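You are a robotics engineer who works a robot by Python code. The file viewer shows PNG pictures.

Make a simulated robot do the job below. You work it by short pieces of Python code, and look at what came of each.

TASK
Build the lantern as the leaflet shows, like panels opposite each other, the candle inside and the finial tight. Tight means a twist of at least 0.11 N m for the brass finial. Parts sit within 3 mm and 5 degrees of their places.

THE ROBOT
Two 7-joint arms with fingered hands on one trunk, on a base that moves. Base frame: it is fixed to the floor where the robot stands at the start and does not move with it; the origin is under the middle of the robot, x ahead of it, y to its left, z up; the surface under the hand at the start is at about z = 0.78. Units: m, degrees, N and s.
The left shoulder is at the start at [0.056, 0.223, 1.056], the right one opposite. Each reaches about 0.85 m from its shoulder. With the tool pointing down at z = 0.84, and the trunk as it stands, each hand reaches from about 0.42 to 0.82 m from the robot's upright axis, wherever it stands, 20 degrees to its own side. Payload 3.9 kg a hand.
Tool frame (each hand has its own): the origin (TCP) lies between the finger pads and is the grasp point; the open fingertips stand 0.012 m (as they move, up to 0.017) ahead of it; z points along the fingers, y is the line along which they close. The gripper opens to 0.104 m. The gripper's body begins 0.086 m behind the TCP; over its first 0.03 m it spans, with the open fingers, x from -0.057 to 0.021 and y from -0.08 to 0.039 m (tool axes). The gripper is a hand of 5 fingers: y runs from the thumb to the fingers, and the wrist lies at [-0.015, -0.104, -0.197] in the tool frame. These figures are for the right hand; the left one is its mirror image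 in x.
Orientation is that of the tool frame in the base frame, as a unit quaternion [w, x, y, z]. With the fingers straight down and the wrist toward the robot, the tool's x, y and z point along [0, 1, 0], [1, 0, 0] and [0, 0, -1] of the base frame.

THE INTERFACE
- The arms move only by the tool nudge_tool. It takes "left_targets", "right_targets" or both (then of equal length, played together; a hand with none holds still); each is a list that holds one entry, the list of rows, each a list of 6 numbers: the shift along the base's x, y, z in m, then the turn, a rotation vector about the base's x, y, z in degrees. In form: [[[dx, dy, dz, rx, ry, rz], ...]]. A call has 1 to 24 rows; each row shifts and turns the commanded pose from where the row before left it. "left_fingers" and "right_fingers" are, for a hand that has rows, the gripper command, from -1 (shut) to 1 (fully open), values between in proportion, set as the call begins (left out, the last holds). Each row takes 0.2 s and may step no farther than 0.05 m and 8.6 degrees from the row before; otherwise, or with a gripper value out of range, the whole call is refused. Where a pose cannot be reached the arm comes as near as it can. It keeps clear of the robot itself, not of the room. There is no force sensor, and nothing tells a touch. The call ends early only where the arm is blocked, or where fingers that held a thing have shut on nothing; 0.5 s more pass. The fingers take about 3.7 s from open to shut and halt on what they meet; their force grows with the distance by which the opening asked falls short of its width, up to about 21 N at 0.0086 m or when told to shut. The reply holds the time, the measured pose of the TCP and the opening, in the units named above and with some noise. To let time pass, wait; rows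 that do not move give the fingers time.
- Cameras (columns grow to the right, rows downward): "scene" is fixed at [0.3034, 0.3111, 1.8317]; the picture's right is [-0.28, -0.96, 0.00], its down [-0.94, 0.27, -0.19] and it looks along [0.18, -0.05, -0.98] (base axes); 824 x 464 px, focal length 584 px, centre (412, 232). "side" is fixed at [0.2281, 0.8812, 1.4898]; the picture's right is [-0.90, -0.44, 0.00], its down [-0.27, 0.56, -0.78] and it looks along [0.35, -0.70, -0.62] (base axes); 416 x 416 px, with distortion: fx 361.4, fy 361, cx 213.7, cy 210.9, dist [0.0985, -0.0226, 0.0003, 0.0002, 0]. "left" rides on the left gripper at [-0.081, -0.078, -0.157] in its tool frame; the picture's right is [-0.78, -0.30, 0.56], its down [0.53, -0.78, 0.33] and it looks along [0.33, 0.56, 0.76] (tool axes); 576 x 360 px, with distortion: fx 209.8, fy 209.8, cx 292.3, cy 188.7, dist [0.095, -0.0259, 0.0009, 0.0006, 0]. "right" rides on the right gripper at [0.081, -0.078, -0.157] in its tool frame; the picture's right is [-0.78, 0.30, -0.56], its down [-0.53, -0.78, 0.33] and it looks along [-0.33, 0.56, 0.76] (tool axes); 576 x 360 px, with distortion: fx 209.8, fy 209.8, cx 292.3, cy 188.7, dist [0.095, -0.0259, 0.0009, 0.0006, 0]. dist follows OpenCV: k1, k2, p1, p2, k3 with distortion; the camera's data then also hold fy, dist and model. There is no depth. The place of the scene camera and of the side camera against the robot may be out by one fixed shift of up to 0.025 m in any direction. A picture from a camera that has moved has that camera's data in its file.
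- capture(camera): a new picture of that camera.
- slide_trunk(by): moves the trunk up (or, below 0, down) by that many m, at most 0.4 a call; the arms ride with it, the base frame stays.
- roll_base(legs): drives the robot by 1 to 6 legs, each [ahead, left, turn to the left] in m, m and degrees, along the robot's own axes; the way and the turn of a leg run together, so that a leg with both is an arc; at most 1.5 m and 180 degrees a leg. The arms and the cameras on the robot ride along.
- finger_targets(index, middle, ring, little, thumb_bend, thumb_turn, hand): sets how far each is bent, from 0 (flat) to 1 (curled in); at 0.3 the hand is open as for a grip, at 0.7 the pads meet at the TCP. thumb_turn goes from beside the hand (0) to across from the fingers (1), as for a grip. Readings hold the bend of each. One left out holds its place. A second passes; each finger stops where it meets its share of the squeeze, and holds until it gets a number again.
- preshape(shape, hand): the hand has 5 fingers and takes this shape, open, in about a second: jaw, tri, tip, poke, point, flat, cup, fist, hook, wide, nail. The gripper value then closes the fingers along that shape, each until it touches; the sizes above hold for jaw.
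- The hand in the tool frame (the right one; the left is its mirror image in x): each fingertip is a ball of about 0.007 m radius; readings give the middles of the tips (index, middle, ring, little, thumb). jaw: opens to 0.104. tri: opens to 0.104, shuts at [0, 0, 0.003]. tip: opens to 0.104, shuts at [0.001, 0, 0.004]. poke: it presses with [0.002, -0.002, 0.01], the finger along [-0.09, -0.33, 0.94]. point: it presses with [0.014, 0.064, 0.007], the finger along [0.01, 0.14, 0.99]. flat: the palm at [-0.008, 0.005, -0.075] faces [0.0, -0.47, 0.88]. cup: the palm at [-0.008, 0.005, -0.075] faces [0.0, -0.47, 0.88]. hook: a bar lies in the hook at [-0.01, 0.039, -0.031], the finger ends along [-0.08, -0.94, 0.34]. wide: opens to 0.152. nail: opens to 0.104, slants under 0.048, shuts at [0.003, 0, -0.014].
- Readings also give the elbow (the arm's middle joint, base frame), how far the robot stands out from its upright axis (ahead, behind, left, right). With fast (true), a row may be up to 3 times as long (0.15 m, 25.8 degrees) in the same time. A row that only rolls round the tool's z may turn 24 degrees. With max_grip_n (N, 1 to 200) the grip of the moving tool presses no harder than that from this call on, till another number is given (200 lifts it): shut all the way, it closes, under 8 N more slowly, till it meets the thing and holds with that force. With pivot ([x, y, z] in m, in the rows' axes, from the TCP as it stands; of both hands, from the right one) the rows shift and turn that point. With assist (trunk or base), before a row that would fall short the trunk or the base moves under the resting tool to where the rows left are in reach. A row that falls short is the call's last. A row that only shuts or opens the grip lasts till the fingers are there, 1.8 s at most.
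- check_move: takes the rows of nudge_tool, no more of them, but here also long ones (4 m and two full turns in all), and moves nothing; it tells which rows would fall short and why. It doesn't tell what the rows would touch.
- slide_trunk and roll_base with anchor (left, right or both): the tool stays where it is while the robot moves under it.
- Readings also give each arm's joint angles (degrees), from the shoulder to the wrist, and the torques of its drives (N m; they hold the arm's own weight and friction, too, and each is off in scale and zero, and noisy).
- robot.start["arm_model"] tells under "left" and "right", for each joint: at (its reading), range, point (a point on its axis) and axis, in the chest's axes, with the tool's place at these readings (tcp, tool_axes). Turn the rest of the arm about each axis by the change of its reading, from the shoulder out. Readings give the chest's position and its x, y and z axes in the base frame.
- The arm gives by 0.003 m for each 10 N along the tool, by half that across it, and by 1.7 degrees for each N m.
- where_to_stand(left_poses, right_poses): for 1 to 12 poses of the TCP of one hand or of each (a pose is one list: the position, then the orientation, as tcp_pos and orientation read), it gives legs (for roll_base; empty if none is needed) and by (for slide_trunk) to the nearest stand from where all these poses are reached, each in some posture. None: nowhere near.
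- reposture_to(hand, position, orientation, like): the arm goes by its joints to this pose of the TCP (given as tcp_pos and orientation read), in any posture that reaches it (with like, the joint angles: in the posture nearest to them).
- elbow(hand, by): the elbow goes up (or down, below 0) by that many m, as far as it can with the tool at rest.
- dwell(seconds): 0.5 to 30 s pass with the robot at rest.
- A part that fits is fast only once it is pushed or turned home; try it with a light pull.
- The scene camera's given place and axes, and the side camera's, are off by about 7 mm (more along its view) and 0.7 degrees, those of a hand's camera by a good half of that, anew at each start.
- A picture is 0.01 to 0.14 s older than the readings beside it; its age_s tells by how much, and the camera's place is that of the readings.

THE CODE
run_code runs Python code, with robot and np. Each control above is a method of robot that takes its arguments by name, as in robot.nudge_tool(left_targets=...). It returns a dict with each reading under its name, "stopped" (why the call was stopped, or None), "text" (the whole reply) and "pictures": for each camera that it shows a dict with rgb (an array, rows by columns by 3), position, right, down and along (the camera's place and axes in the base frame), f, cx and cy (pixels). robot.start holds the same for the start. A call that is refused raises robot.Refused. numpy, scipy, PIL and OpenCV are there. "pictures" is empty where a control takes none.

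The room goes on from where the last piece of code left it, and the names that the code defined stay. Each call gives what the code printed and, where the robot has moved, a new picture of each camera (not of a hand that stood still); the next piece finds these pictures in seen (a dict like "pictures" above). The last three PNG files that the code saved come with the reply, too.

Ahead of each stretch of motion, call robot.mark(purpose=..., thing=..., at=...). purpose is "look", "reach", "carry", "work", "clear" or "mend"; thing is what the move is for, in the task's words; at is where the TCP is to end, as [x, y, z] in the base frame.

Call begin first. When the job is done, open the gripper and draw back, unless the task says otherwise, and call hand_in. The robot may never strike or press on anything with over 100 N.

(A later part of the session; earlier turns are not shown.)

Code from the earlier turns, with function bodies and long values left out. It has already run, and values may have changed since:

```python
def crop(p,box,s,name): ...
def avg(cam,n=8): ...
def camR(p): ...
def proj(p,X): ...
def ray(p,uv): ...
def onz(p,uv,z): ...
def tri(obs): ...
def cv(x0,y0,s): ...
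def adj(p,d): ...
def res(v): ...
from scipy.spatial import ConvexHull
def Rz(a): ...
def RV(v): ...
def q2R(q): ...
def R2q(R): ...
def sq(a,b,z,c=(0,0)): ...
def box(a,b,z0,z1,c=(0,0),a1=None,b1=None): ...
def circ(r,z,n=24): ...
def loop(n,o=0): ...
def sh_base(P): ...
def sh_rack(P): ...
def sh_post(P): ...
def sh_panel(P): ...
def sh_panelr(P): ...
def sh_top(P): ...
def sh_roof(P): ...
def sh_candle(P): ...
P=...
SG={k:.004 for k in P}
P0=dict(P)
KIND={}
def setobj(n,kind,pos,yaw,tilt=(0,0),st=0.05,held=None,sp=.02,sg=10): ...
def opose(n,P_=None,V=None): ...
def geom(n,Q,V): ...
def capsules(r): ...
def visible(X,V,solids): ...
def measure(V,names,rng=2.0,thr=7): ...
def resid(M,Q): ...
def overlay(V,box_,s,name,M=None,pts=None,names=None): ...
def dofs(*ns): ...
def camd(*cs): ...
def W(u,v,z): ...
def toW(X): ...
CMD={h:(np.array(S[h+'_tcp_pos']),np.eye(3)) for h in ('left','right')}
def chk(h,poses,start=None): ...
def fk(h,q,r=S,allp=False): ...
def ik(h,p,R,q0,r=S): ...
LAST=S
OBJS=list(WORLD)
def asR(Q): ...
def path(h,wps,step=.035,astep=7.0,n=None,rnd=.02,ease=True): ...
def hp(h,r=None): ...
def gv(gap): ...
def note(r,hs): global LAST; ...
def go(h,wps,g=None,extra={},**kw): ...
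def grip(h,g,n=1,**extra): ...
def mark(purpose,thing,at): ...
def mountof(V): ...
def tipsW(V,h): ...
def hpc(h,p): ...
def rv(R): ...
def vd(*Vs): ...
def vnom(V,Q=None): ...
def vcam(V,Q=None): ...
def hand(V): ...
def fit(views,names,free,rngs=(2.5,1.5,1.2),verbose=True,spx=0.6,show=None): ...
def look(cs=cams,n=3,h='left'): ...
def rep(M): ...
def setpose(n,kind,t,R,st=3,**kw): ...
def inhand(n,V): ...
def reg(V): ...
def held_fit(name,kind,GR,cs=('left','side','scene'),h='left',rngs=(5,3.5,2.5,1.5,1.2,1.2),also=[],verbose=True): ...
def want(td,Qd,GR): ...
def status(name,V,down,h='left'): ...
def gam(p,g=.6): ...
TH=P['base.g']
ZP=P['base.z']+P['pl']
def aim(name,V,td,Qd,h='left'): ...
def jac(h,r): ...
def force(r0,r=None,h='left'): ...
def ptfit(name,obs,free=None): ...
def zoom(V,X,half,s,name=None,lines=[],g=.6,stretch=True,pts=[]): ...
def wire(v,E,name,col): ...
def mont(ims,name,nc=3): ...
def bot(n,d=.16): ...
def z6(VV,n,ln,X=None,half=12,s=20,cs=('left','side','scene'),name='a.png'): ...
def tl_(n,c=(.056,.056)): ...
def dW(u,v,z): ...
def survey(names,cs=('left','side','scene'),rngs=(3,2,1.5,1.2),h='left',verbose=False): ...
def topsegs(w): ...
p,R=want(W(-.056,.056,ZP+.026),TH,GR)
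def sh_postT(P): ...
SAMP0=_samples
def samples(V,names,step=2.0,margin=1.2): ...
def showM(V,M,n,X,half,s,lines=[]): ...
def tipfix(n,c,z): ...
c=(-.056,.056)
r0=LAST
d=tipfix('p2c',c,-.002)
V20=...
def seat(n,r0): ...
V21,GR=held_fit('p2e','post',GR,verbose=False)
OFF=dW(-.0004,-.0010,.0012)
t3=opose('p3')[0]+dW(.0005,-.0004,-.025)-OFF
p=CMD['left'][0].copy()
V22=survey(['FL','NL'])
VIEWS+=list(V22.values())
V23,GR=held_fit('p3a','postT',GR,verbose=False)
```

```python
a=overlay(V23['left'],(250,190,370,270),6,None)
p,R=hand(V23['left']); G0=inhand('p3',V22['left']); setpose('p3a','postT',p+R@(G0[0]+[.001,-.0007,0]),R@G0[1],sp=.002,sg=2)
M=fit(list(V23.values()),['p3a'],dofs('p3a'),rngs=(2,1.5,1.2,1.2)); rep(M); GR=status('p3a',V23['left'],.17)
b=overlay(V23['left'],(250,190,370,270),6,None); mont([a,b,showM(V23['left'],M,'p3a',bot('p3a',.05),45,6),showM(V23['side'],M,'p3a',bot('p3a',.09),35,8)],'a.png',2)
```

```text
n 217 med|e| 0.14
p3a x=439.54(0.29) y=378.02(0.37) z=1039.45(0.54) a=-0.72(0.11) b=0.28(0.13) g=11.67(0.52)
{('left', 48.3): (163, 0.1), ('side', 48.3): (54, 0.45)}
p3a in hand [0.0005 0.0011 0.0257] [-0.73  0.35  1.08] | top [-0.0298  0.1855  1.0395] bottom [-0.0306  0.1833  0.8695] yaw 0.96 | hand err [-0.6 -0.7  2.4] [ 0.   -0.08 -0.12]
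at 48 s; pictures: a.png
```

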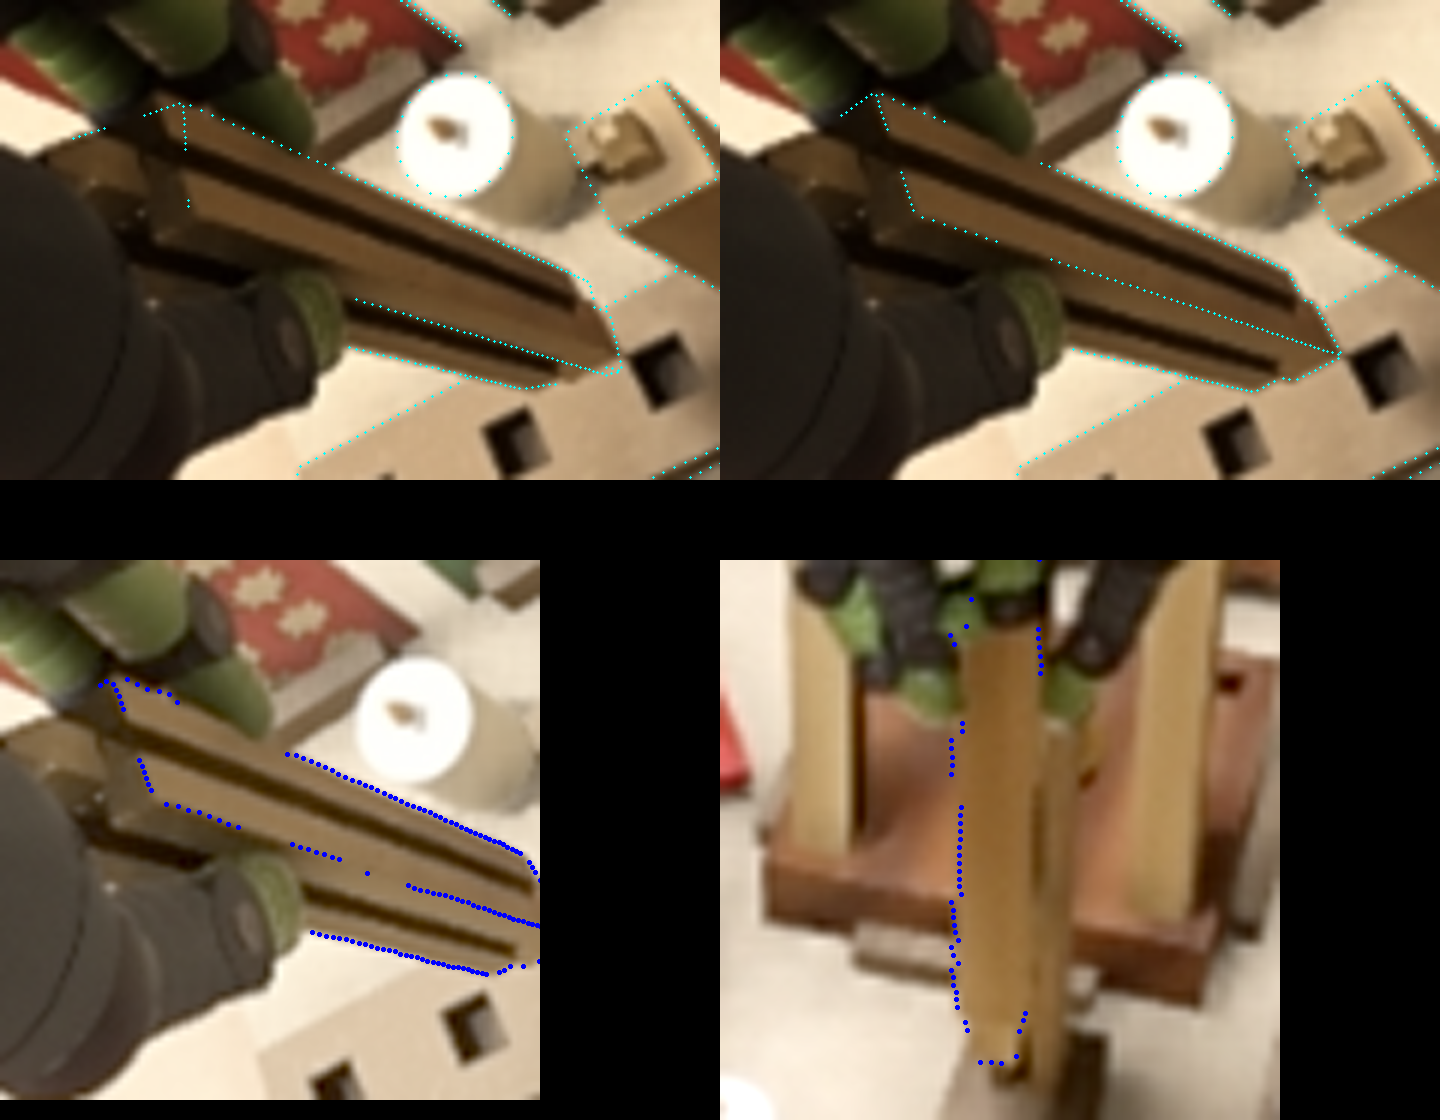

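```python
MEAS0=measure if 'MEAS0' not in globals() else MEAS0
def measure(V,names,rng=2.0,thr=7):
    if 'ycc' not in V:
        a=V['p'].get('fl',V['p']['rgb']).astype(float); Y=a@[.299,.587,.114]; V['ycc']=np.stack([Y*1.73,(a[...,0]-Y)*.5,(a[...,2]-Y)*.35],-1)
    keep=V['p'].get('fl'); V['p']['fl']=V['ycc']
    try: return MEAS0(V,names,rng,thr)
    finally: V['p']['fl']=keep
p,R=want(W(.056,-.056,ZP+.026),TH-90,GR); p=p-dW(-.001,0,.0015)
go('left',[(W(.014,.18,1.011),TH-8),(W(.012,.11,1.011),TH-30),(W(0,.06,1.011),TH-45),(W(.003,.005,1.011),TH-65),(p+[0,0,.04],R),(p,R)],step=.035,astep=8,rnd=.012)
FINE=(2,1.5,1.2,1.2)
V24,GR=held_fit('p3b','postT',GR,verbose=False,rngs=FINE); status('p3b',V24['left'],.17)
c=(.056,-.056); z6(V24,'p3b',tl_('p3b',c))
```

```text
left t 51.6 W [ 0.0552 -0.0583  0.9652] err mm [-0.4 -2.8  3. ] deg [ 0.16  0.2  -0.1 ] gap 0.0141 q [-52.7, 141.9, 62.7, 77.4, 142.8, -62.0, -55.7] tq [20.59, 1.82, 8.64, -2.22, 0.47, 0.42, 0.08]
{('left', 51.6): (169, 0.13), ('side', 51.6): (46, 0.25), ('scene', 51.6): (51, 0.13)}
 in hand [0.0001 0.0011 0.0265] [-1.0235  0.3169  1.9262] | W [ 0.0554 -0.056   0.9906] [ -0.2676   0.2928 -89.2451] | hand err [-1.6 -0.4  1.9] [ 0.06  0.06 -0.09]
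p3b in hand [0.0001 0.0011 0.0265] [-1.02  0.32  1.93] | top [ 0.0554 -0.056   0.9906] bottom [ 0.0544 -0.056   0.8206] yaw -89.25 | hand err [-1.6 -0.4  1.9] [ 0.06  0.06 -0.09]
at 52 s; pictures: scene, left, side, a.png
```

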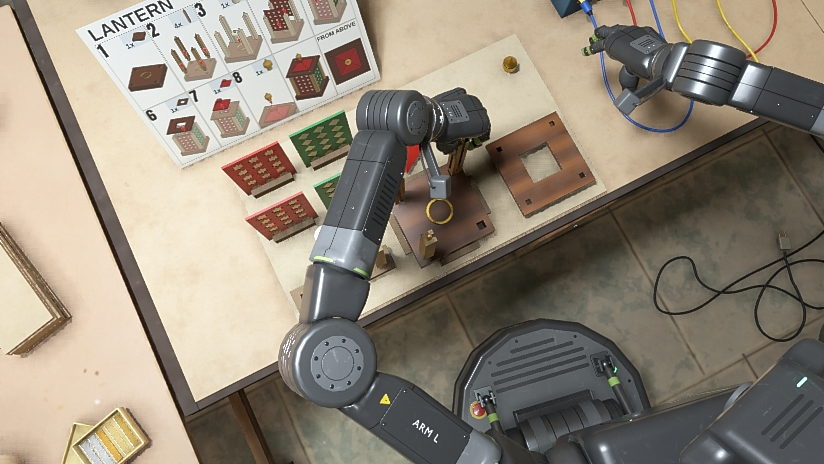

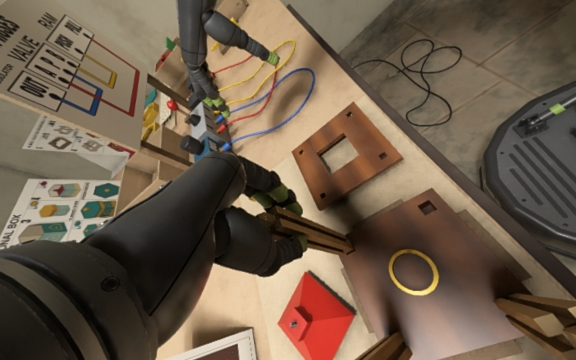

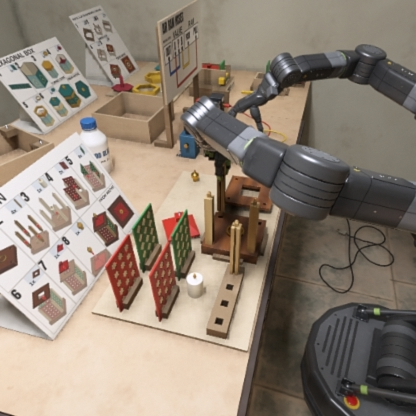

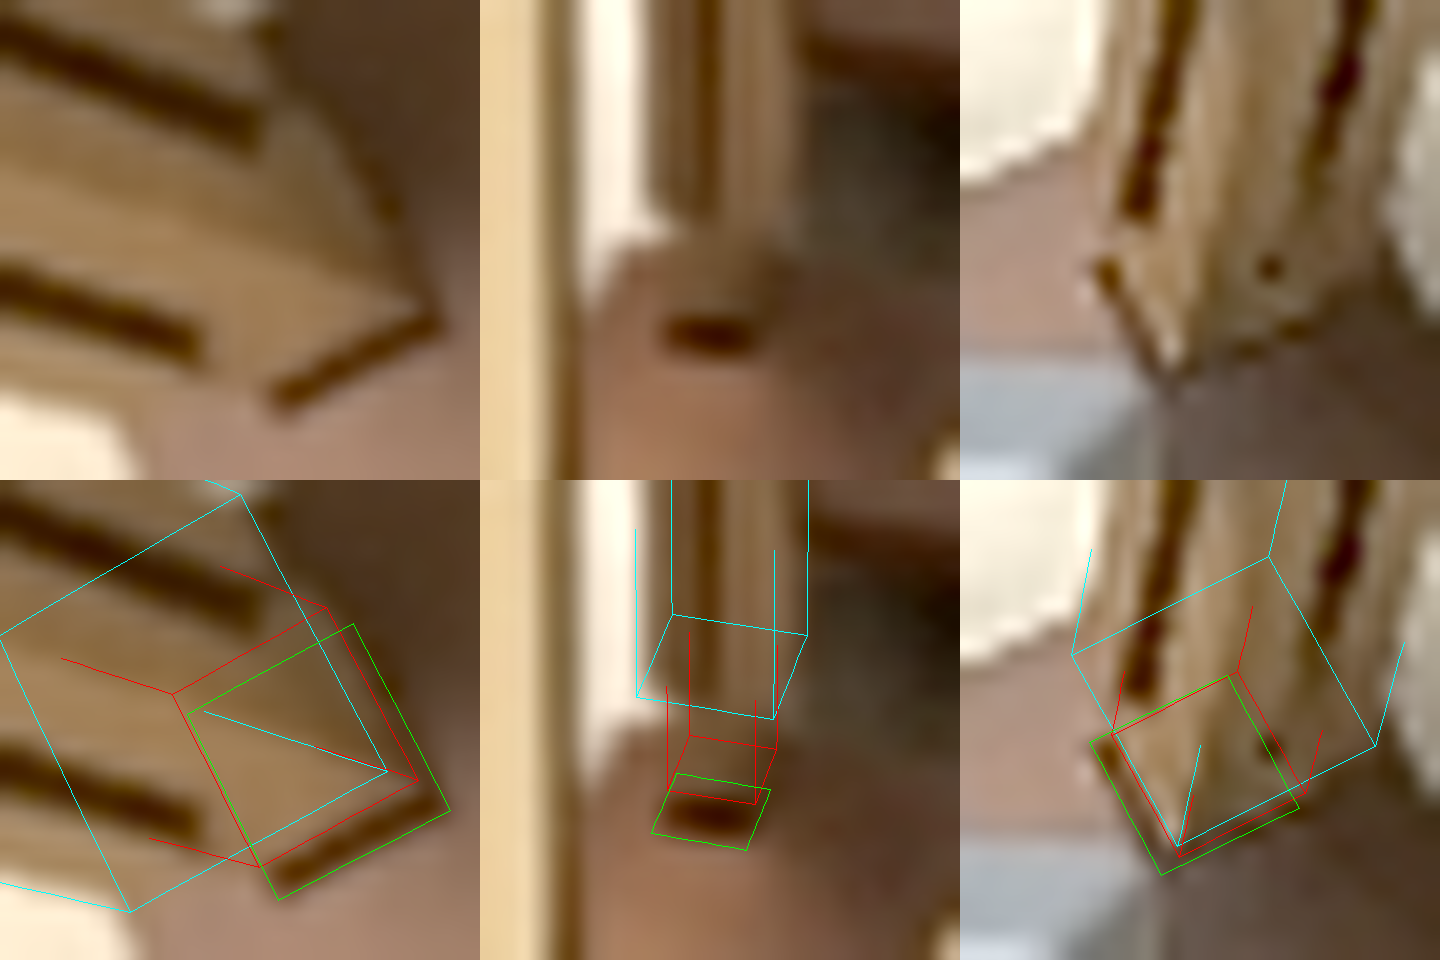

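```python
def dip(n,c,GR):
    go('left',[(CMD['left'][0]+tipfix(n,c,.0024)*[.65,.65,1],None)],n=2)
    for it in range(3):
        r0=LAST; n='tmp'
        VV,GR=held_fit(n,'postT',GR,verbose=False,rngs=FINE); status(n,VV['left'],.17)
        d=tipfix(n,c,-.0022)
        if np.abs(Rz(TH).T@d)[:2].max()<.00075: break
        go('left',[(CMD['left'][0]+tipfix(n,c,.002)*[.8,.8,1],None)],n=1)
    else: raise Exception('not centred')
    go('left',[(CMD['left'][0]+d*[.7,.7,0],None),(CMD['left'][0]+d*[.7,.7,1],None)],n=3,rnd=0,ease=False); F=force(r0)
    VV,GR=held_fit(n,'postT',GR,verbose=False,rngs=FINE); status(n,VV['left'],.17)
    z6(VV,n,tl_(n,c)); return VV,GR,r0,F
V25,GR,r0,F=dip('p3b',c,GR)
```

```text
left t 52.3 W [ 0.0569 -0.0586  0.9588] err mm [ 0.2 -3.   1.4] deg [ 0.16  0.2  -0.1 ] gap 0.014 q [-53.3, 142.1, 62.7, 77.2, 142.7, -61.6, -56.1] tq [19.63, 2.87, 8.73, -2.7, 0.52, 0.32, -0.03]
{('left', 52.3): (170, 0.14), ('side', 52.3): (41, 0.13), ('scene', 52.3): (52, 0.11)}
 in hand [-0.      0.0013  0.0256] [-0.771  -0.1935  1.3167] | W [ 0.0575 -0.0564  0.9847] [ -0.4719  -0.3055 -89.8091] | hand err [-0.7 -0.9  1.7] [ 0.05  0.05 -0.04]
tmp in hand [-0.      0.0013  0.0256] [-0.77 -0.19  1.32] | top [ 0.0575 -0.0564  0.9847] bottom [ 0.0572 -0.0578  0.8147] yaw -89.81 | hand err [-0.7 -0.9  1.7] [ 0.05  0.05 -0.04]
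left t 52.9 W [ 0.0548 -0.0562  0.9587] err mm [-1.1 -2.2  0.7] deg [0.04 0.19 0.02] gap 0.0136 q [-53.1, 141.6, 62.6, 77.6, 142.6, -61.7, -56.0] tq [20.58, 2.07, 8.77, -2.25, 0.55, 0.3, -0.03]
{('left', 52.9): (158, 0.15), ('side', 52.9): (44, 0.14), ('scene', 52.9): (49, 0.16)}
 in hand [0.0008 0.0017 0.0244] [-0.9449  0.2821  1.4437] | W [ 0.0572 -0.0547  0.9841] [ -0.2543   0.277  -89.6496] | hand err [-0.5  0.1  1.7] [ 0.09  0.12 -0.01]
tmp in hand [0.0008 0.0017 0.0244] [-0.94  0.28  1.44] | top [ 0.0572 -0.0547  0.9841] bottom [ 0.0562 -0.0547  0.8141] yaw -89.65 | hand err [-0.5  0.1  1.7] [ 0.09  0.12 -0.01]
left t 53.6 W [ 0.0558 -0.0574  0.9615] err mm [ 0.1 -2.2  2.2] deg [0.04 0.19 0.02] gap 0.0136 q [-53.0, 141.8, 62.7, 77.4, 142.7, -61.8, -55.9] tq [20.69, 1.85, 8.69, -2.24, 0.52, 0.36, 0.01]
{('left', 53.6): (159, 0.1), ('side', 53.6): (40, 0.08), ('scene', 53.6): (51, 0.17)}
 in hand [0.0002 0.0014 0.025 ] [-0.5048 -0.2954  1.1988] | W [ 0.0566 -0.0553  0.9864] [ -0.3568  -0.5573 -89.9166] | hand err [-0.6  0.1  2.1] [ 0.07  0.09 -0.03]
tmp in hand [0.0002 0.0014 0.025 ] [-0.5 -0.3  1.2] | top [ 0.0566 -0.0553  0.9864] bottom [ 0.057  -0.057   0.8164] yaw -89.92 | hand err [-0.6  0.1  2.1] [ 0.07  0.09 -0.03]
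left t 54.1 W [ 0.0544 -0.0556  0.9604] err mm [-0.7 -1.3  2.1] deg [0.04 0.19 0.02] gap 0.0136 q [-53.0, 141.5, 62.6, 77.8, 142.6, -61.7, -56.0] tq [19.65, 1.94, 8.84, -2.26, 0.51, 0.38, -0.01]
Traceback (most recent call last):
  File "code40", line 14, in <module>
    V25,GR,r0,F=dip('p3b',c,GR)
                ~~~^^^^^^^^^^^^
  File "code40", line 10, in dip
    else: raise Exception('not centred')
          ^^^^^^^^^^^^^^^^^^^^^^^^^^^^^^
Exception: not centred
at 54 s; pictures: scene, left, side
```

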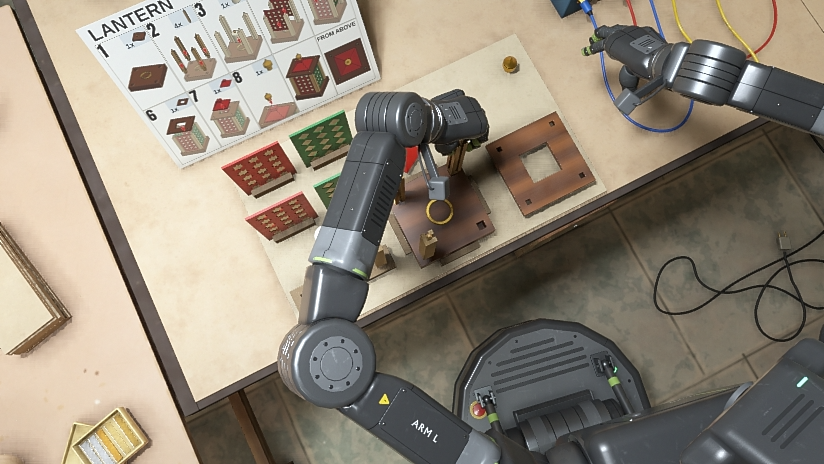

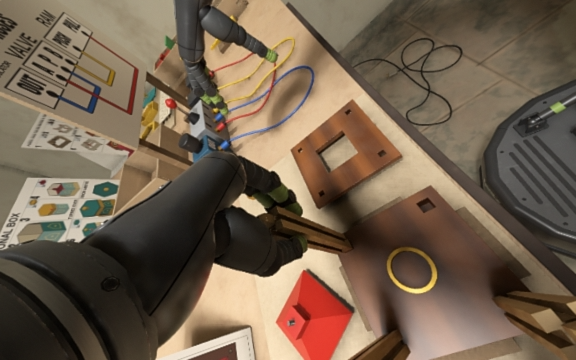

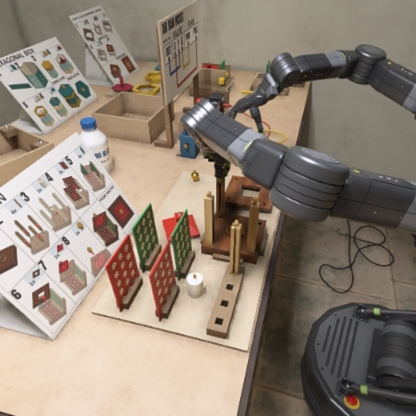

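```python
V25,G=held_fit('p3c','postT',GR,verbose=True,rngs=FINE); status('p3c',V25['left'],.17)
M=[m for V in V25.values() for m in measure(V,['p3c'],1.2)]
cs=('left','side','scene')
mont([zoom(V25[k],bot('p3c'),12,20) for k in cs]+[showM(V25[k],M,'p3c',bot('p3c'),12,20,tl_('p3c',c)) for k in cs]+[showM(V25[k],M,'p3c',bot('p3c',.07),48,5) for k in cs],'a.png')
print(LAST['left_fingertips'])
```

```text
n 2011 med|e| 0.138
p3c x=569.60(0.53) y=158.09(0.44) z=984.06(0.78) a=-0.39(0.20) b=-0.02(0.23) g=-78.94(0.54)
{('left', 54.1): (160, 0.16), ('side', 54.1): (42, 0.1), ('scene', 54.1): (50, 0.21)}
 in hand [0.001  0.0019 0.0241] [-0.8976  0.2276  1.4402] | W [ 0.0571 -0.0548  0.9841] [ -0.324    0.2916 -89.6474] | hand err [0.2 0.6 1.7] [ 0.11  0.22 -0.01]
p3c in hand [0.001  0.0019 0.0241] [-0.9   0.23  1.44] | top [ 0.0571 -0.0548  0.9841] bottom [ 0.056  -0.0549  0.8141] yaw -89.65 | hand err [0.2 0.6 1.7] [ 0.11  0.22 -0.01]
[[-0.0099, 0.0155, 0.0042], [0.0076, 0.0144, 0.0034], [0.0254, -0.0051, -0.0644], [0.0368, -0.0052, -0.071], [0.0011, -0.0144, 0.0027]]
at 54 s; pictures: a.png
```

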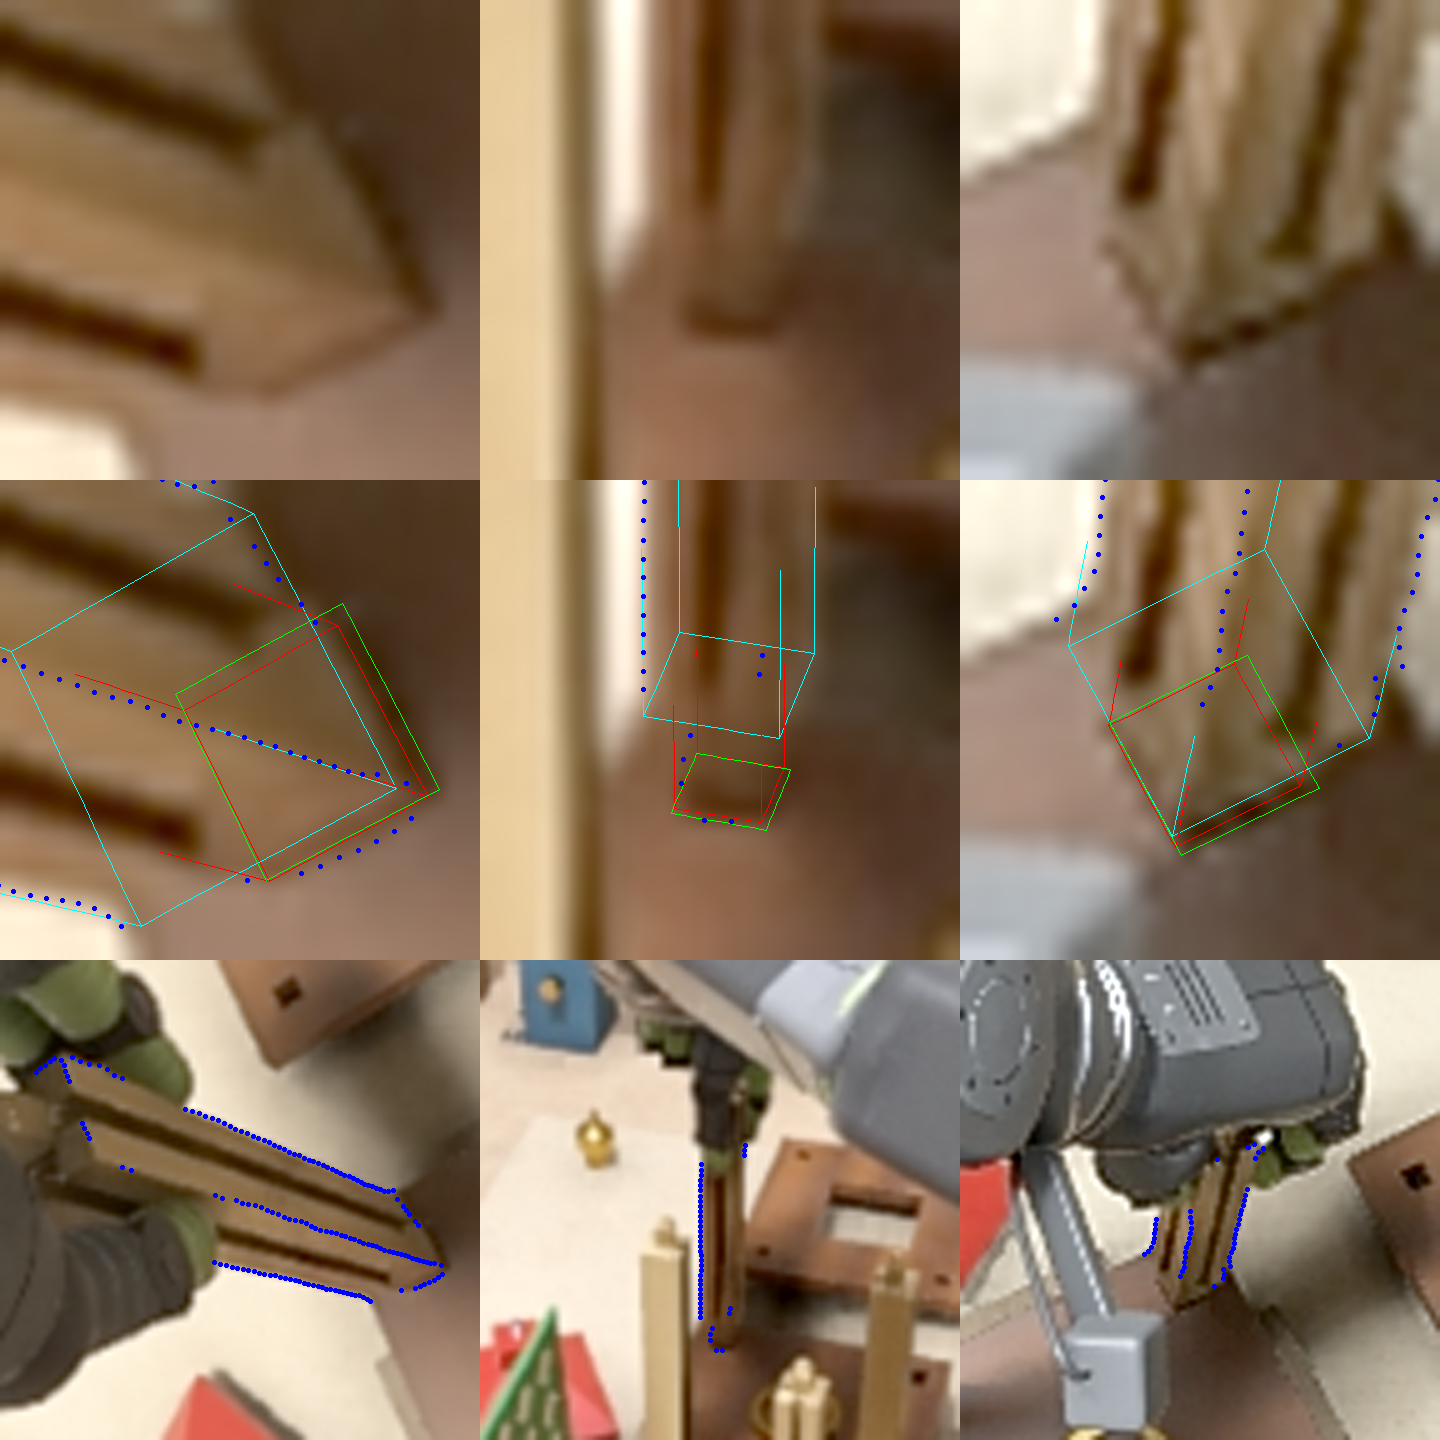

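```python
def samples(V,names,step=2.0,margin=1.2):
    out=SAMP0(V,[n for n in names if KIND[n]!='postT'],step,margin)
    ns=[n for n in names if KIND[n]=='postT']
    if ns:
        for n,s in SAMP0(V,ns,min(step,1.0),min(margin,.9)).items():
            hull=ConvexHull(proj(vcam(V),geom(n,P,V)[2][0])).equations
            ins=(s['u']@hull[:,:2].T+hull[:,2]).max(1)<.9; ok=~(ins&(s['I']<4)&(s['J']<4))
            if P[n+'.z']<ZP+.035: ok&=~((s['I']>=16)&(s['I']<24))
            out[n]={k:v[ok] for k,v in s.items()}
    return out
for VV,n in ((V23,'p3a'),(V24,'p3b'),(V25,'p3c')):
    M=fit(list(VV.values()),[n],dofs(n),rngs=(1.2,1.2),verbose=False); status(n,VV['left'],.17)
    p,R=hand(VV['left']); P0[n+'.z']=p[2]+.0255; SG[n+'.z']=.0002
    M=fit(list(VV.values()),[n],dofs(n),rngs=(1.2,1.2),verbose=False); GR=status(n,VV['left'],.17)
```

```text
p3a in hand [0.0005 0.0011 0.0257] [-0.73  0.35  1.09] | top [-0.0298  0.1855  1.0395] bottom [-0.0306  0.1833  0.8695] yaw 0.97 | hand err [-0.6 -0.7  2.4] [ 0.   -0.08 -0.12]
p3a in hand [0.0006 0.0012 0.0255] [-0.75  0.37  1.07] | top [-0.0297  0.1856  1.0393] bottom [-0.0306  0.1834  0.8693] yaw 0.95 | hand err [-0.6 -0.7  2.4] [ 0.   -0.08 -0.12]
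p3b in hand [0.0001 0.0012 0.0263] [-1.06  0.35  1.94] | top [ 0.0555 -0.0561  0.9904] bottom [ 0.0543 -0.0559  0.8205] yaw -89.23 | hand err [-1.6 -0.4  1.9] [ 0.06  0.06 -0.09]
p3b in hand [0.0005 0.0016 0.0255] [-1.2   0.47  1.98] | top [ 0.0559 -0.0565  0.9896] bottom [ 0.0544 -0.056   0.8196] yaw -89.19 | hand err [-1.6 -0.4  1.9] [ 0.06  0.06 -0.09]
p3c in hand [0.0002 0.0012 0.0252] [-0.47 -0.29  1.33] | top [ 0.0565 -0.054   0.9852] bottom [ 0.0566 -0.0556  0.8152] yaw -89.76 | hand err [0.2 0.6 1.7] [ 0.11  0.22 -0.01]
p3c in hand [0.     0.0011 0.0255] [-0.42 -0.36  1.27] | top [ 0.0563 -0.0538  0.9855] bottom [ 0.0566 -0.0556  0.8155] yaw -89.82 | hand err [0.2 0.6 1.7] [ 0.11  0.22 -0.01]
at 54 s; pictures: none, as the robot has not moved
```

```python
r0=LAST; d=tipfix('p3c',c,-.0025)
go('left',[(CMD['left'][0]+d*[.6,.6,.1],None),(CMD['left'][0]+d*[.6,.6,1],None)],n=3,rnd=0,ease=False); F=force(r0)
V26,GR=held_fit('p3d','postT',GR,verbose=False,rngs=FINE); status('p3d',V26['left'],.17); z6(V26,'p3d',tl_('p3d',c))
if F[2]>-2 and P['p3d.z']<ZP+.0192:
    F=seat('p3d',r0)
    V27,GR=held_fit('p3e','post',GR,verbose=False,rngs=FINE); status('p3e',V27['left'],.15)
```

```text
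left t 55.0 W [ 0.054  -0.0565  0.955 ] err mm [-0.5 -2.   1.3] deg [0.04 0.19 0.02] gap 0.0136 q [-53.3, 141.6, 62.5, 78.2, 142.4, -61.1, -55.9] tq [19.82, 2.41, 8.81, -2.29, 0.52, 0.41, 0.08]
 force [ 0.2 -0.7  0.2] torque [0.17 0.05 0.07]
{('left', 55.0): (152, 0.13), ('side', 55.0): (36, 0.35), ('scene', 55.0): (47, 0.13)}
 in hand [-0.0001  0.0009  0.0259] [-0.3748 -0.1063  1.1889] | W [ 0.0549 -0.0548  0.9815] [ -0.088   -0.549  -89.9128] | hand err [-0.7 -0.4  1.9] [ 0.06  0.05 -0.02]
p3d in hand [-0.0001  0.0009  0.0259] [-0.37 -0.11  1.19] | top [ 0.0549 -0.0548  0.9815] bottom [ 0.0557 -0.056   0.8115] yaw -89.91 | hand err [-0.7 -0.4  1.9] [ 0.06  0.05 -0.02]
left t 56.3 W [ 0.0544 -0.0563  0.9371] err mm [-0.2 -1.7  3.5] deg [-0.07  0.06  0.13] gap 0.0153 q [-55.0, 141.0, 62.1, 79.2, 141.8, -59.0, -56.7] tq [17.37, 2.59, 7.45, -2.17, 0.32, 0.11, -0.07]
 force [ 1.  -0.4 -3.8] torque [-0.    0.29 -0.21]
{('left', 56.3): (87, 0.14), ('side', 56.3): (16, 0.5), ('scene', 56.3): (24, 0.11)}
 in hand [-0.0005  0.0004  0.0271] [-0.0298 -0.655   2.1204] | W [ 0.0546 -0.0536  0.9648] [ -0.3283  -1.2701 -88.946 ] | hand err [-0.5  0.4  4.1] [0.   0.08 0.02]
p3e in hand [-0.0005  0.0004  0.0271] [-0.03 -0.65  2.12] | top [ 0.0546 -0.0536  0.9648] bottom [ 0.0562 -0.0562  0.8148] yaw -88.95 | hand err [-0.5  0.4  4.1] [0.   0.08 0.02]
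at 56 s; pictures: scene, left, side, a.png
```

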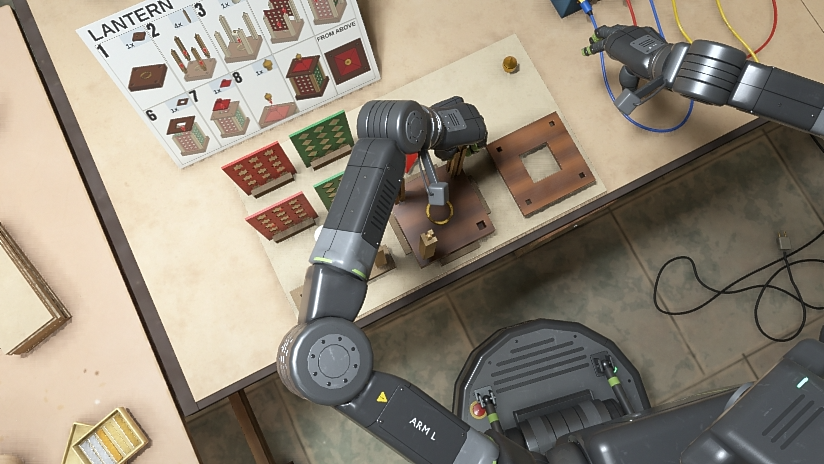

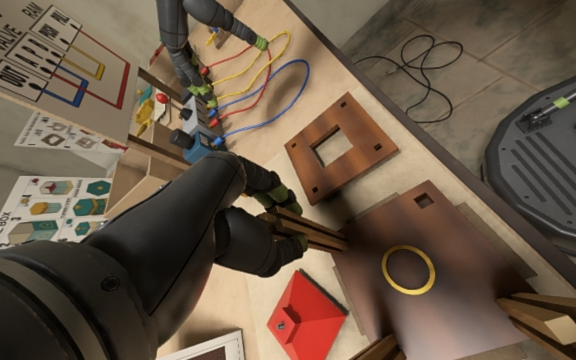

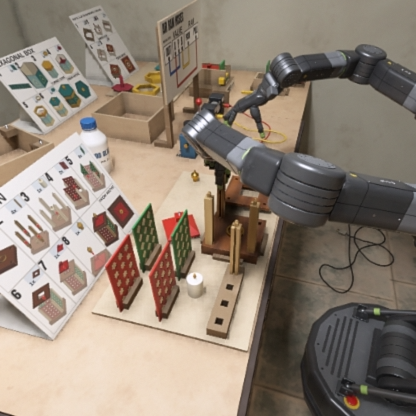

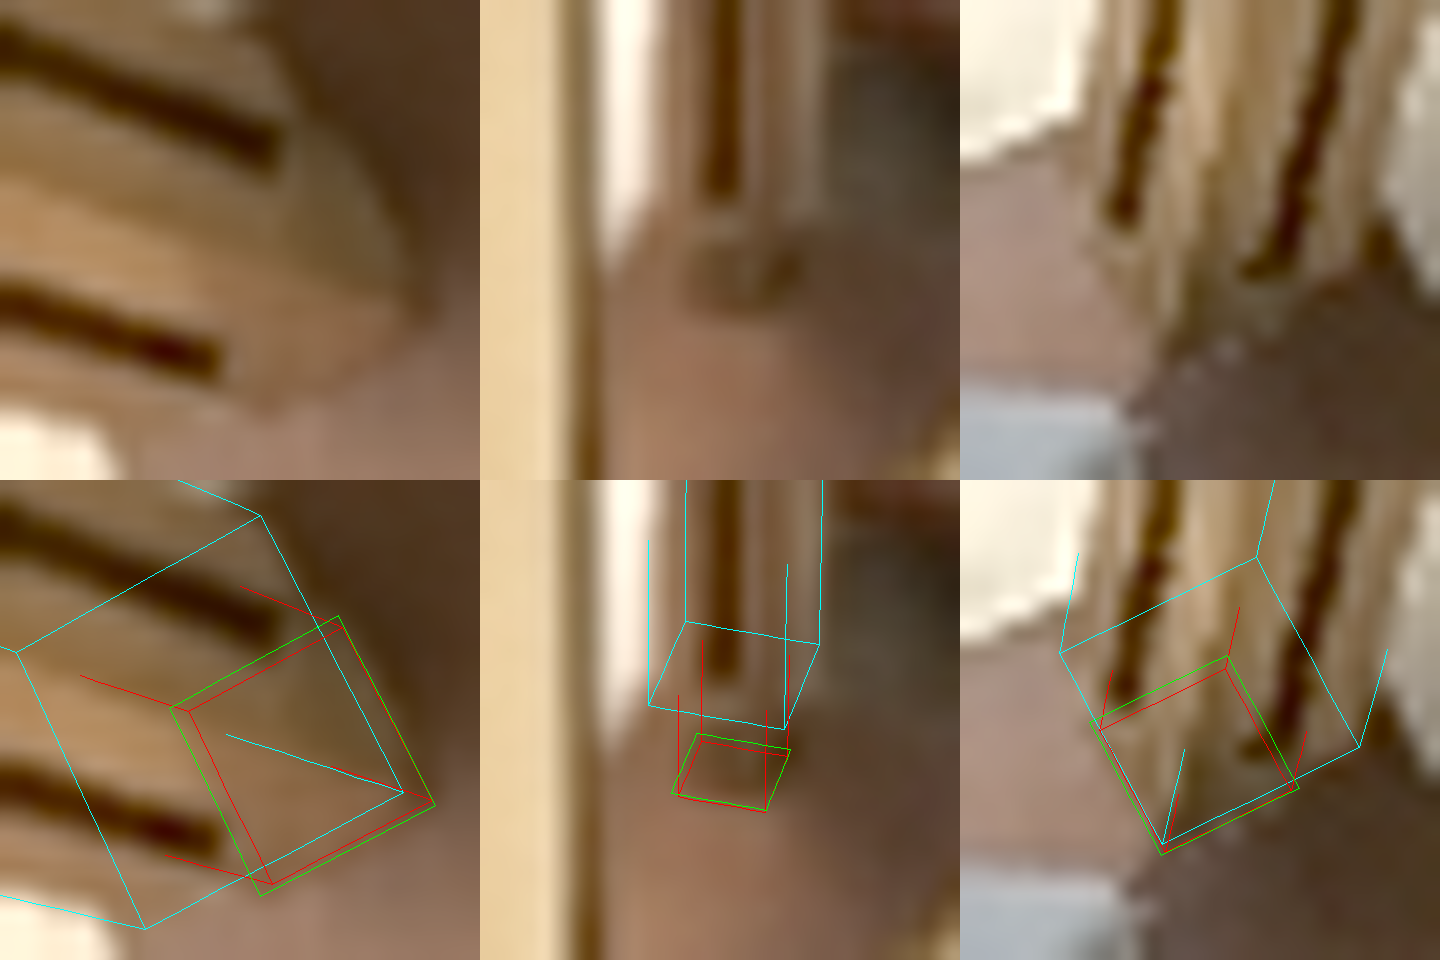

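```python
mark('clear','post',CMD['left'][0]+[0,0,.065])
go('left',[(CMD['left'][0]+dW(.0005,-.001,.002),None)],g=gv(.042),n=4)
OFF=dW(-.0002,-.0014,.0008)
t4=opose('p4')[0]+dW(.0005,-.0007,-.025)-OFF
mark('reach','post',t4)
p=CMD['left'][0].copy(); p[2]=1.005
go('left',[(p,None),(np.r_[t4[:2],1.005],TH),(t4,TH)],step=.035,astep=8,rnd=.012)
setobj('FR','post',W(.056,-.056,ZP),TH-90,st=2,sg=4,sp=.003); OBJS.append('FR')
V28=survey(['FL','NL','FR']); print(inhand('p4',V28['left'])[0],rv(inhand('p4',V28['left'])[1]),LAST['left_fingertips'])
```

```text
left t 58.4 W [ 0.0551 -0.056   0.9378] err mm [-0.3 -0.4  2.2] deg [-0.06  0.06  0.02] gap 0.0427 q [-55.0, 141.3, 62.1, 78.9, 141.8, -59.2, -56.6] tq [19.48, 2.71, 9.01, -2.51, 0.54, 0.23, -0.06]
left t 62.3 W [-0.0303  0.1365  0.9339] err mm [-0.5 -0.1  2.1] deg [-0.1   0.23  0.01] gap 0.0427 q [-1.1, 127.7, 8.2, 127.9, 79.7, -45.6, 71.6] tq [9.38, 9.38, 7.14, -3.44, -0.32, 0.2, -0.02]
FL top [0.0557 0.056  0.9632] bot [0.0562 0.0559 0.8132] yaw -89.47 {('left', 62.3): (91, 0.08), ('side', 62.3): (49, 0.15), ('scene', 62.3): (40, 0.12)}
NL top [-0.0565  0.0558  0.9637] bot [-0.0562  0.0556  0.8137] yaw -0.72 {('left', 62.3): (111, 0.08), ('side', 62.3): (5, 0.21), ('scene', 62.3): (37, 0.16)}
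FR top [ 0.0555 -0.0559  0.9636] bot [ 0.056  -0.0559  0.8136] yaw -89.35 {('left', 62.3): (165, 0.12), ('side', 62.3): (19, 0.21), ('scene', 62.3): (60, 0.13)}
hand [-0.0295  0.1363  0.9331] err [ 0.3 -0.2  1.3] [-0.17  0.15  0.04]
[-0.001  -0.0006  0.0245] [ 0.2099 -0.2631 -0.1307] [[-0.0101, 0.0275, 0.0044], [0.0082, 0.0284, 0.0035], [0.0251, -0.0062, -0.0548], [0.0376, -0.0078, -0.0626], [-0.001, -0.0295, 0.0025]]
at 62 s; pictures: scene, left, side
```

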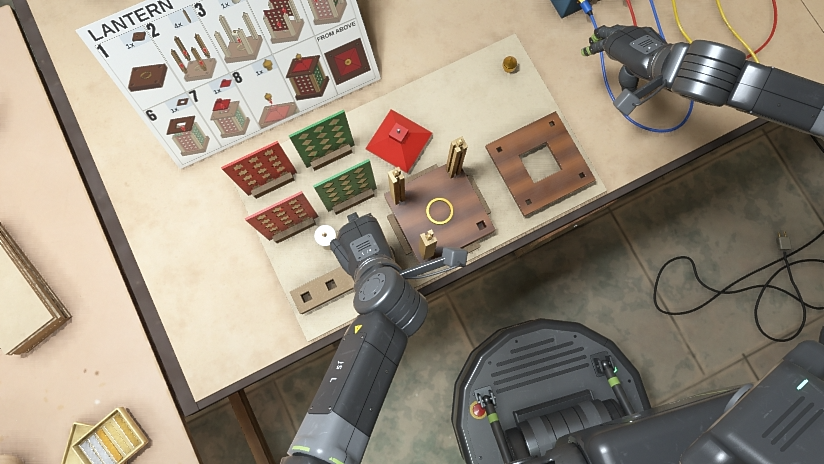

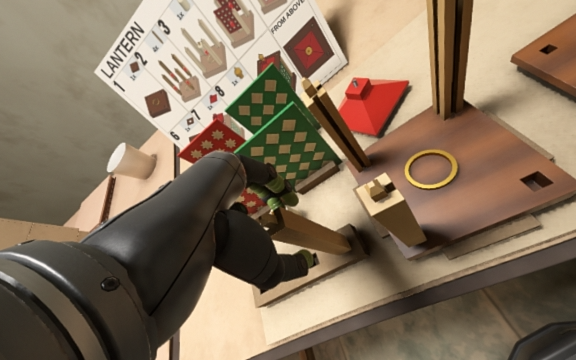

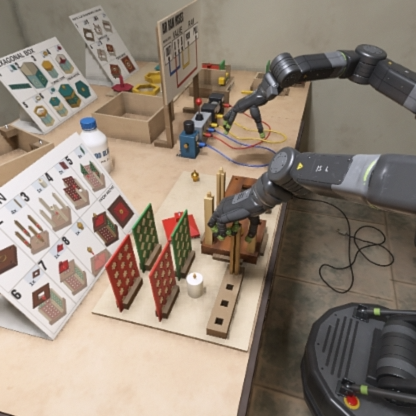

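```python
VIEWS+=list(V28.values())
GR=inhand('p4',V28['left'])
grip('left',-1,n=1)
if LAST['left_finger_gap']>.019: grip('left',-1,n=1)
mark('carry','post',W(-.056,-.056,.938))
go('left',[(CMD['left'][0]+[0,0,.075],None)],step=.02)
OBJS.remove('p4')
V29,GR=held_fit('p4a','postT',GR,verbose=False,rngs=(3,2,1.5,1.2,1.2)); print(LAST['left_fingertips'])
overlay(V29['left'],(250,190,370,270),8,'b.png')
assert np.abs(rv(GR[1])).max()<5
p,R=want(W(-.056,-.056,ZP+.025),TH,GR); p=p-dW(-.0007,-.001,.0018)
go('left',[(W(0,.105,1.007),R),(W(0,.02,1.007),R),(p+[0,0,.035],R),(p,R)],step=.035,astep=8,rnd=.012)
V30,GR=held_fit('p4b','postT',GR,verbose=False,rngs=FINE); status('p4b',V30['left'],.17)
c=(-.056,-.056); z6(V30,'p4b',tl_('p4b',c))
```

```text
left t 64.4 W [-0.0302  0.1363  0.9342] err mm [-0.4 -0.3  2.4] deg [-0.1   0.23  0.01] gap 0.0133 q [-1.1, 127.8, 8.2, 127.9, 79.8, -45.6, 71.5] tq [9.75, 9.06, 6.77, -3.15, -0.35, 0.16, 0.05]
[0.65, 0.65, 0.99, 1.0, 0.63, 1.0] [[-0.009, 0.014, 0.0039], [0.009, 0.0131, 0.004], [0.0248, -0.0075, -0.0618], [0.0358, -0.0071, -0.0661], [0.0, -0.0166, 0.0029]]
left t 65.9 W [-0.0292  0.1351  1.0096] err mm [ 0.8 -1.3  2.8] deg [-0.1   0.23  0.17] gap 0.0138 q [6.7, 129.6, 12.7, 122.3, 97.0, -52.5, 58.0] tq [8.74, 9.35, 7.15, -4.53, -0.33, 0.31, 0.0]
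{('left', 65.9): (134, 0.12), ('side', 65.9): (48, 0.22)}
 in hand [-0.001  -0.0007  0.0239] [ 0.0738 -0.0876  2.0892] | W [-0.031   0.1355  1.0333] [-0.0615  0.0624  2.1243] | hand err [-0.2 -0.3  2.5] [-0.14  0.15  0.04]
[[-0.009, 0.014, 0.0039], [0.0093, 0.0137, 0.004], [0.0251, -0.005, -0.0651], [0.0371, -0.006, -0.0707], [-0.0008, -0.0169, 0.0031]]
left t 68.8 W [-0.0553 -0.0543  0.9645] err mm [-1.1 -0.1  1.8] deg [-0.17  0.15  0.06] gap 0.0133 q [-36.9, 141.1, 62.6, 125.0, 81.1, -73.2, 93.6] tq [14.26, 1.93, 7.07, -3.24, -0.59, 0.01, -0.03]
{('left', 68.8): (159, 0.08), ('side', 68.8): (23, 0.21), ('scene', 68.8): (1, 0.66)}
 in hand [-0.0014 -0.0005  0.0237] [ 0.1068 -0.5225  1.7928] | W [-0.0561 -0.0544  0.9882] [-0.0622 -0.2625 -0.1381] | hand err [-0.5  0.3  1.8] [-0.09  0.17  0.16]
p4b in hand [-0.0014 -0.0005  0.0237] [ 0.11 -0.52  1.79] | top [-0.0561 -0.0544  0.9882] bottom [-0.0553 -0.0546  0.8182] yaw -0.14 | hand err [-0.5  0.3  1.8] [-0.09  0.17  0.16]
at 69 s; pictures: scene, left, side, b.png, a.png
```

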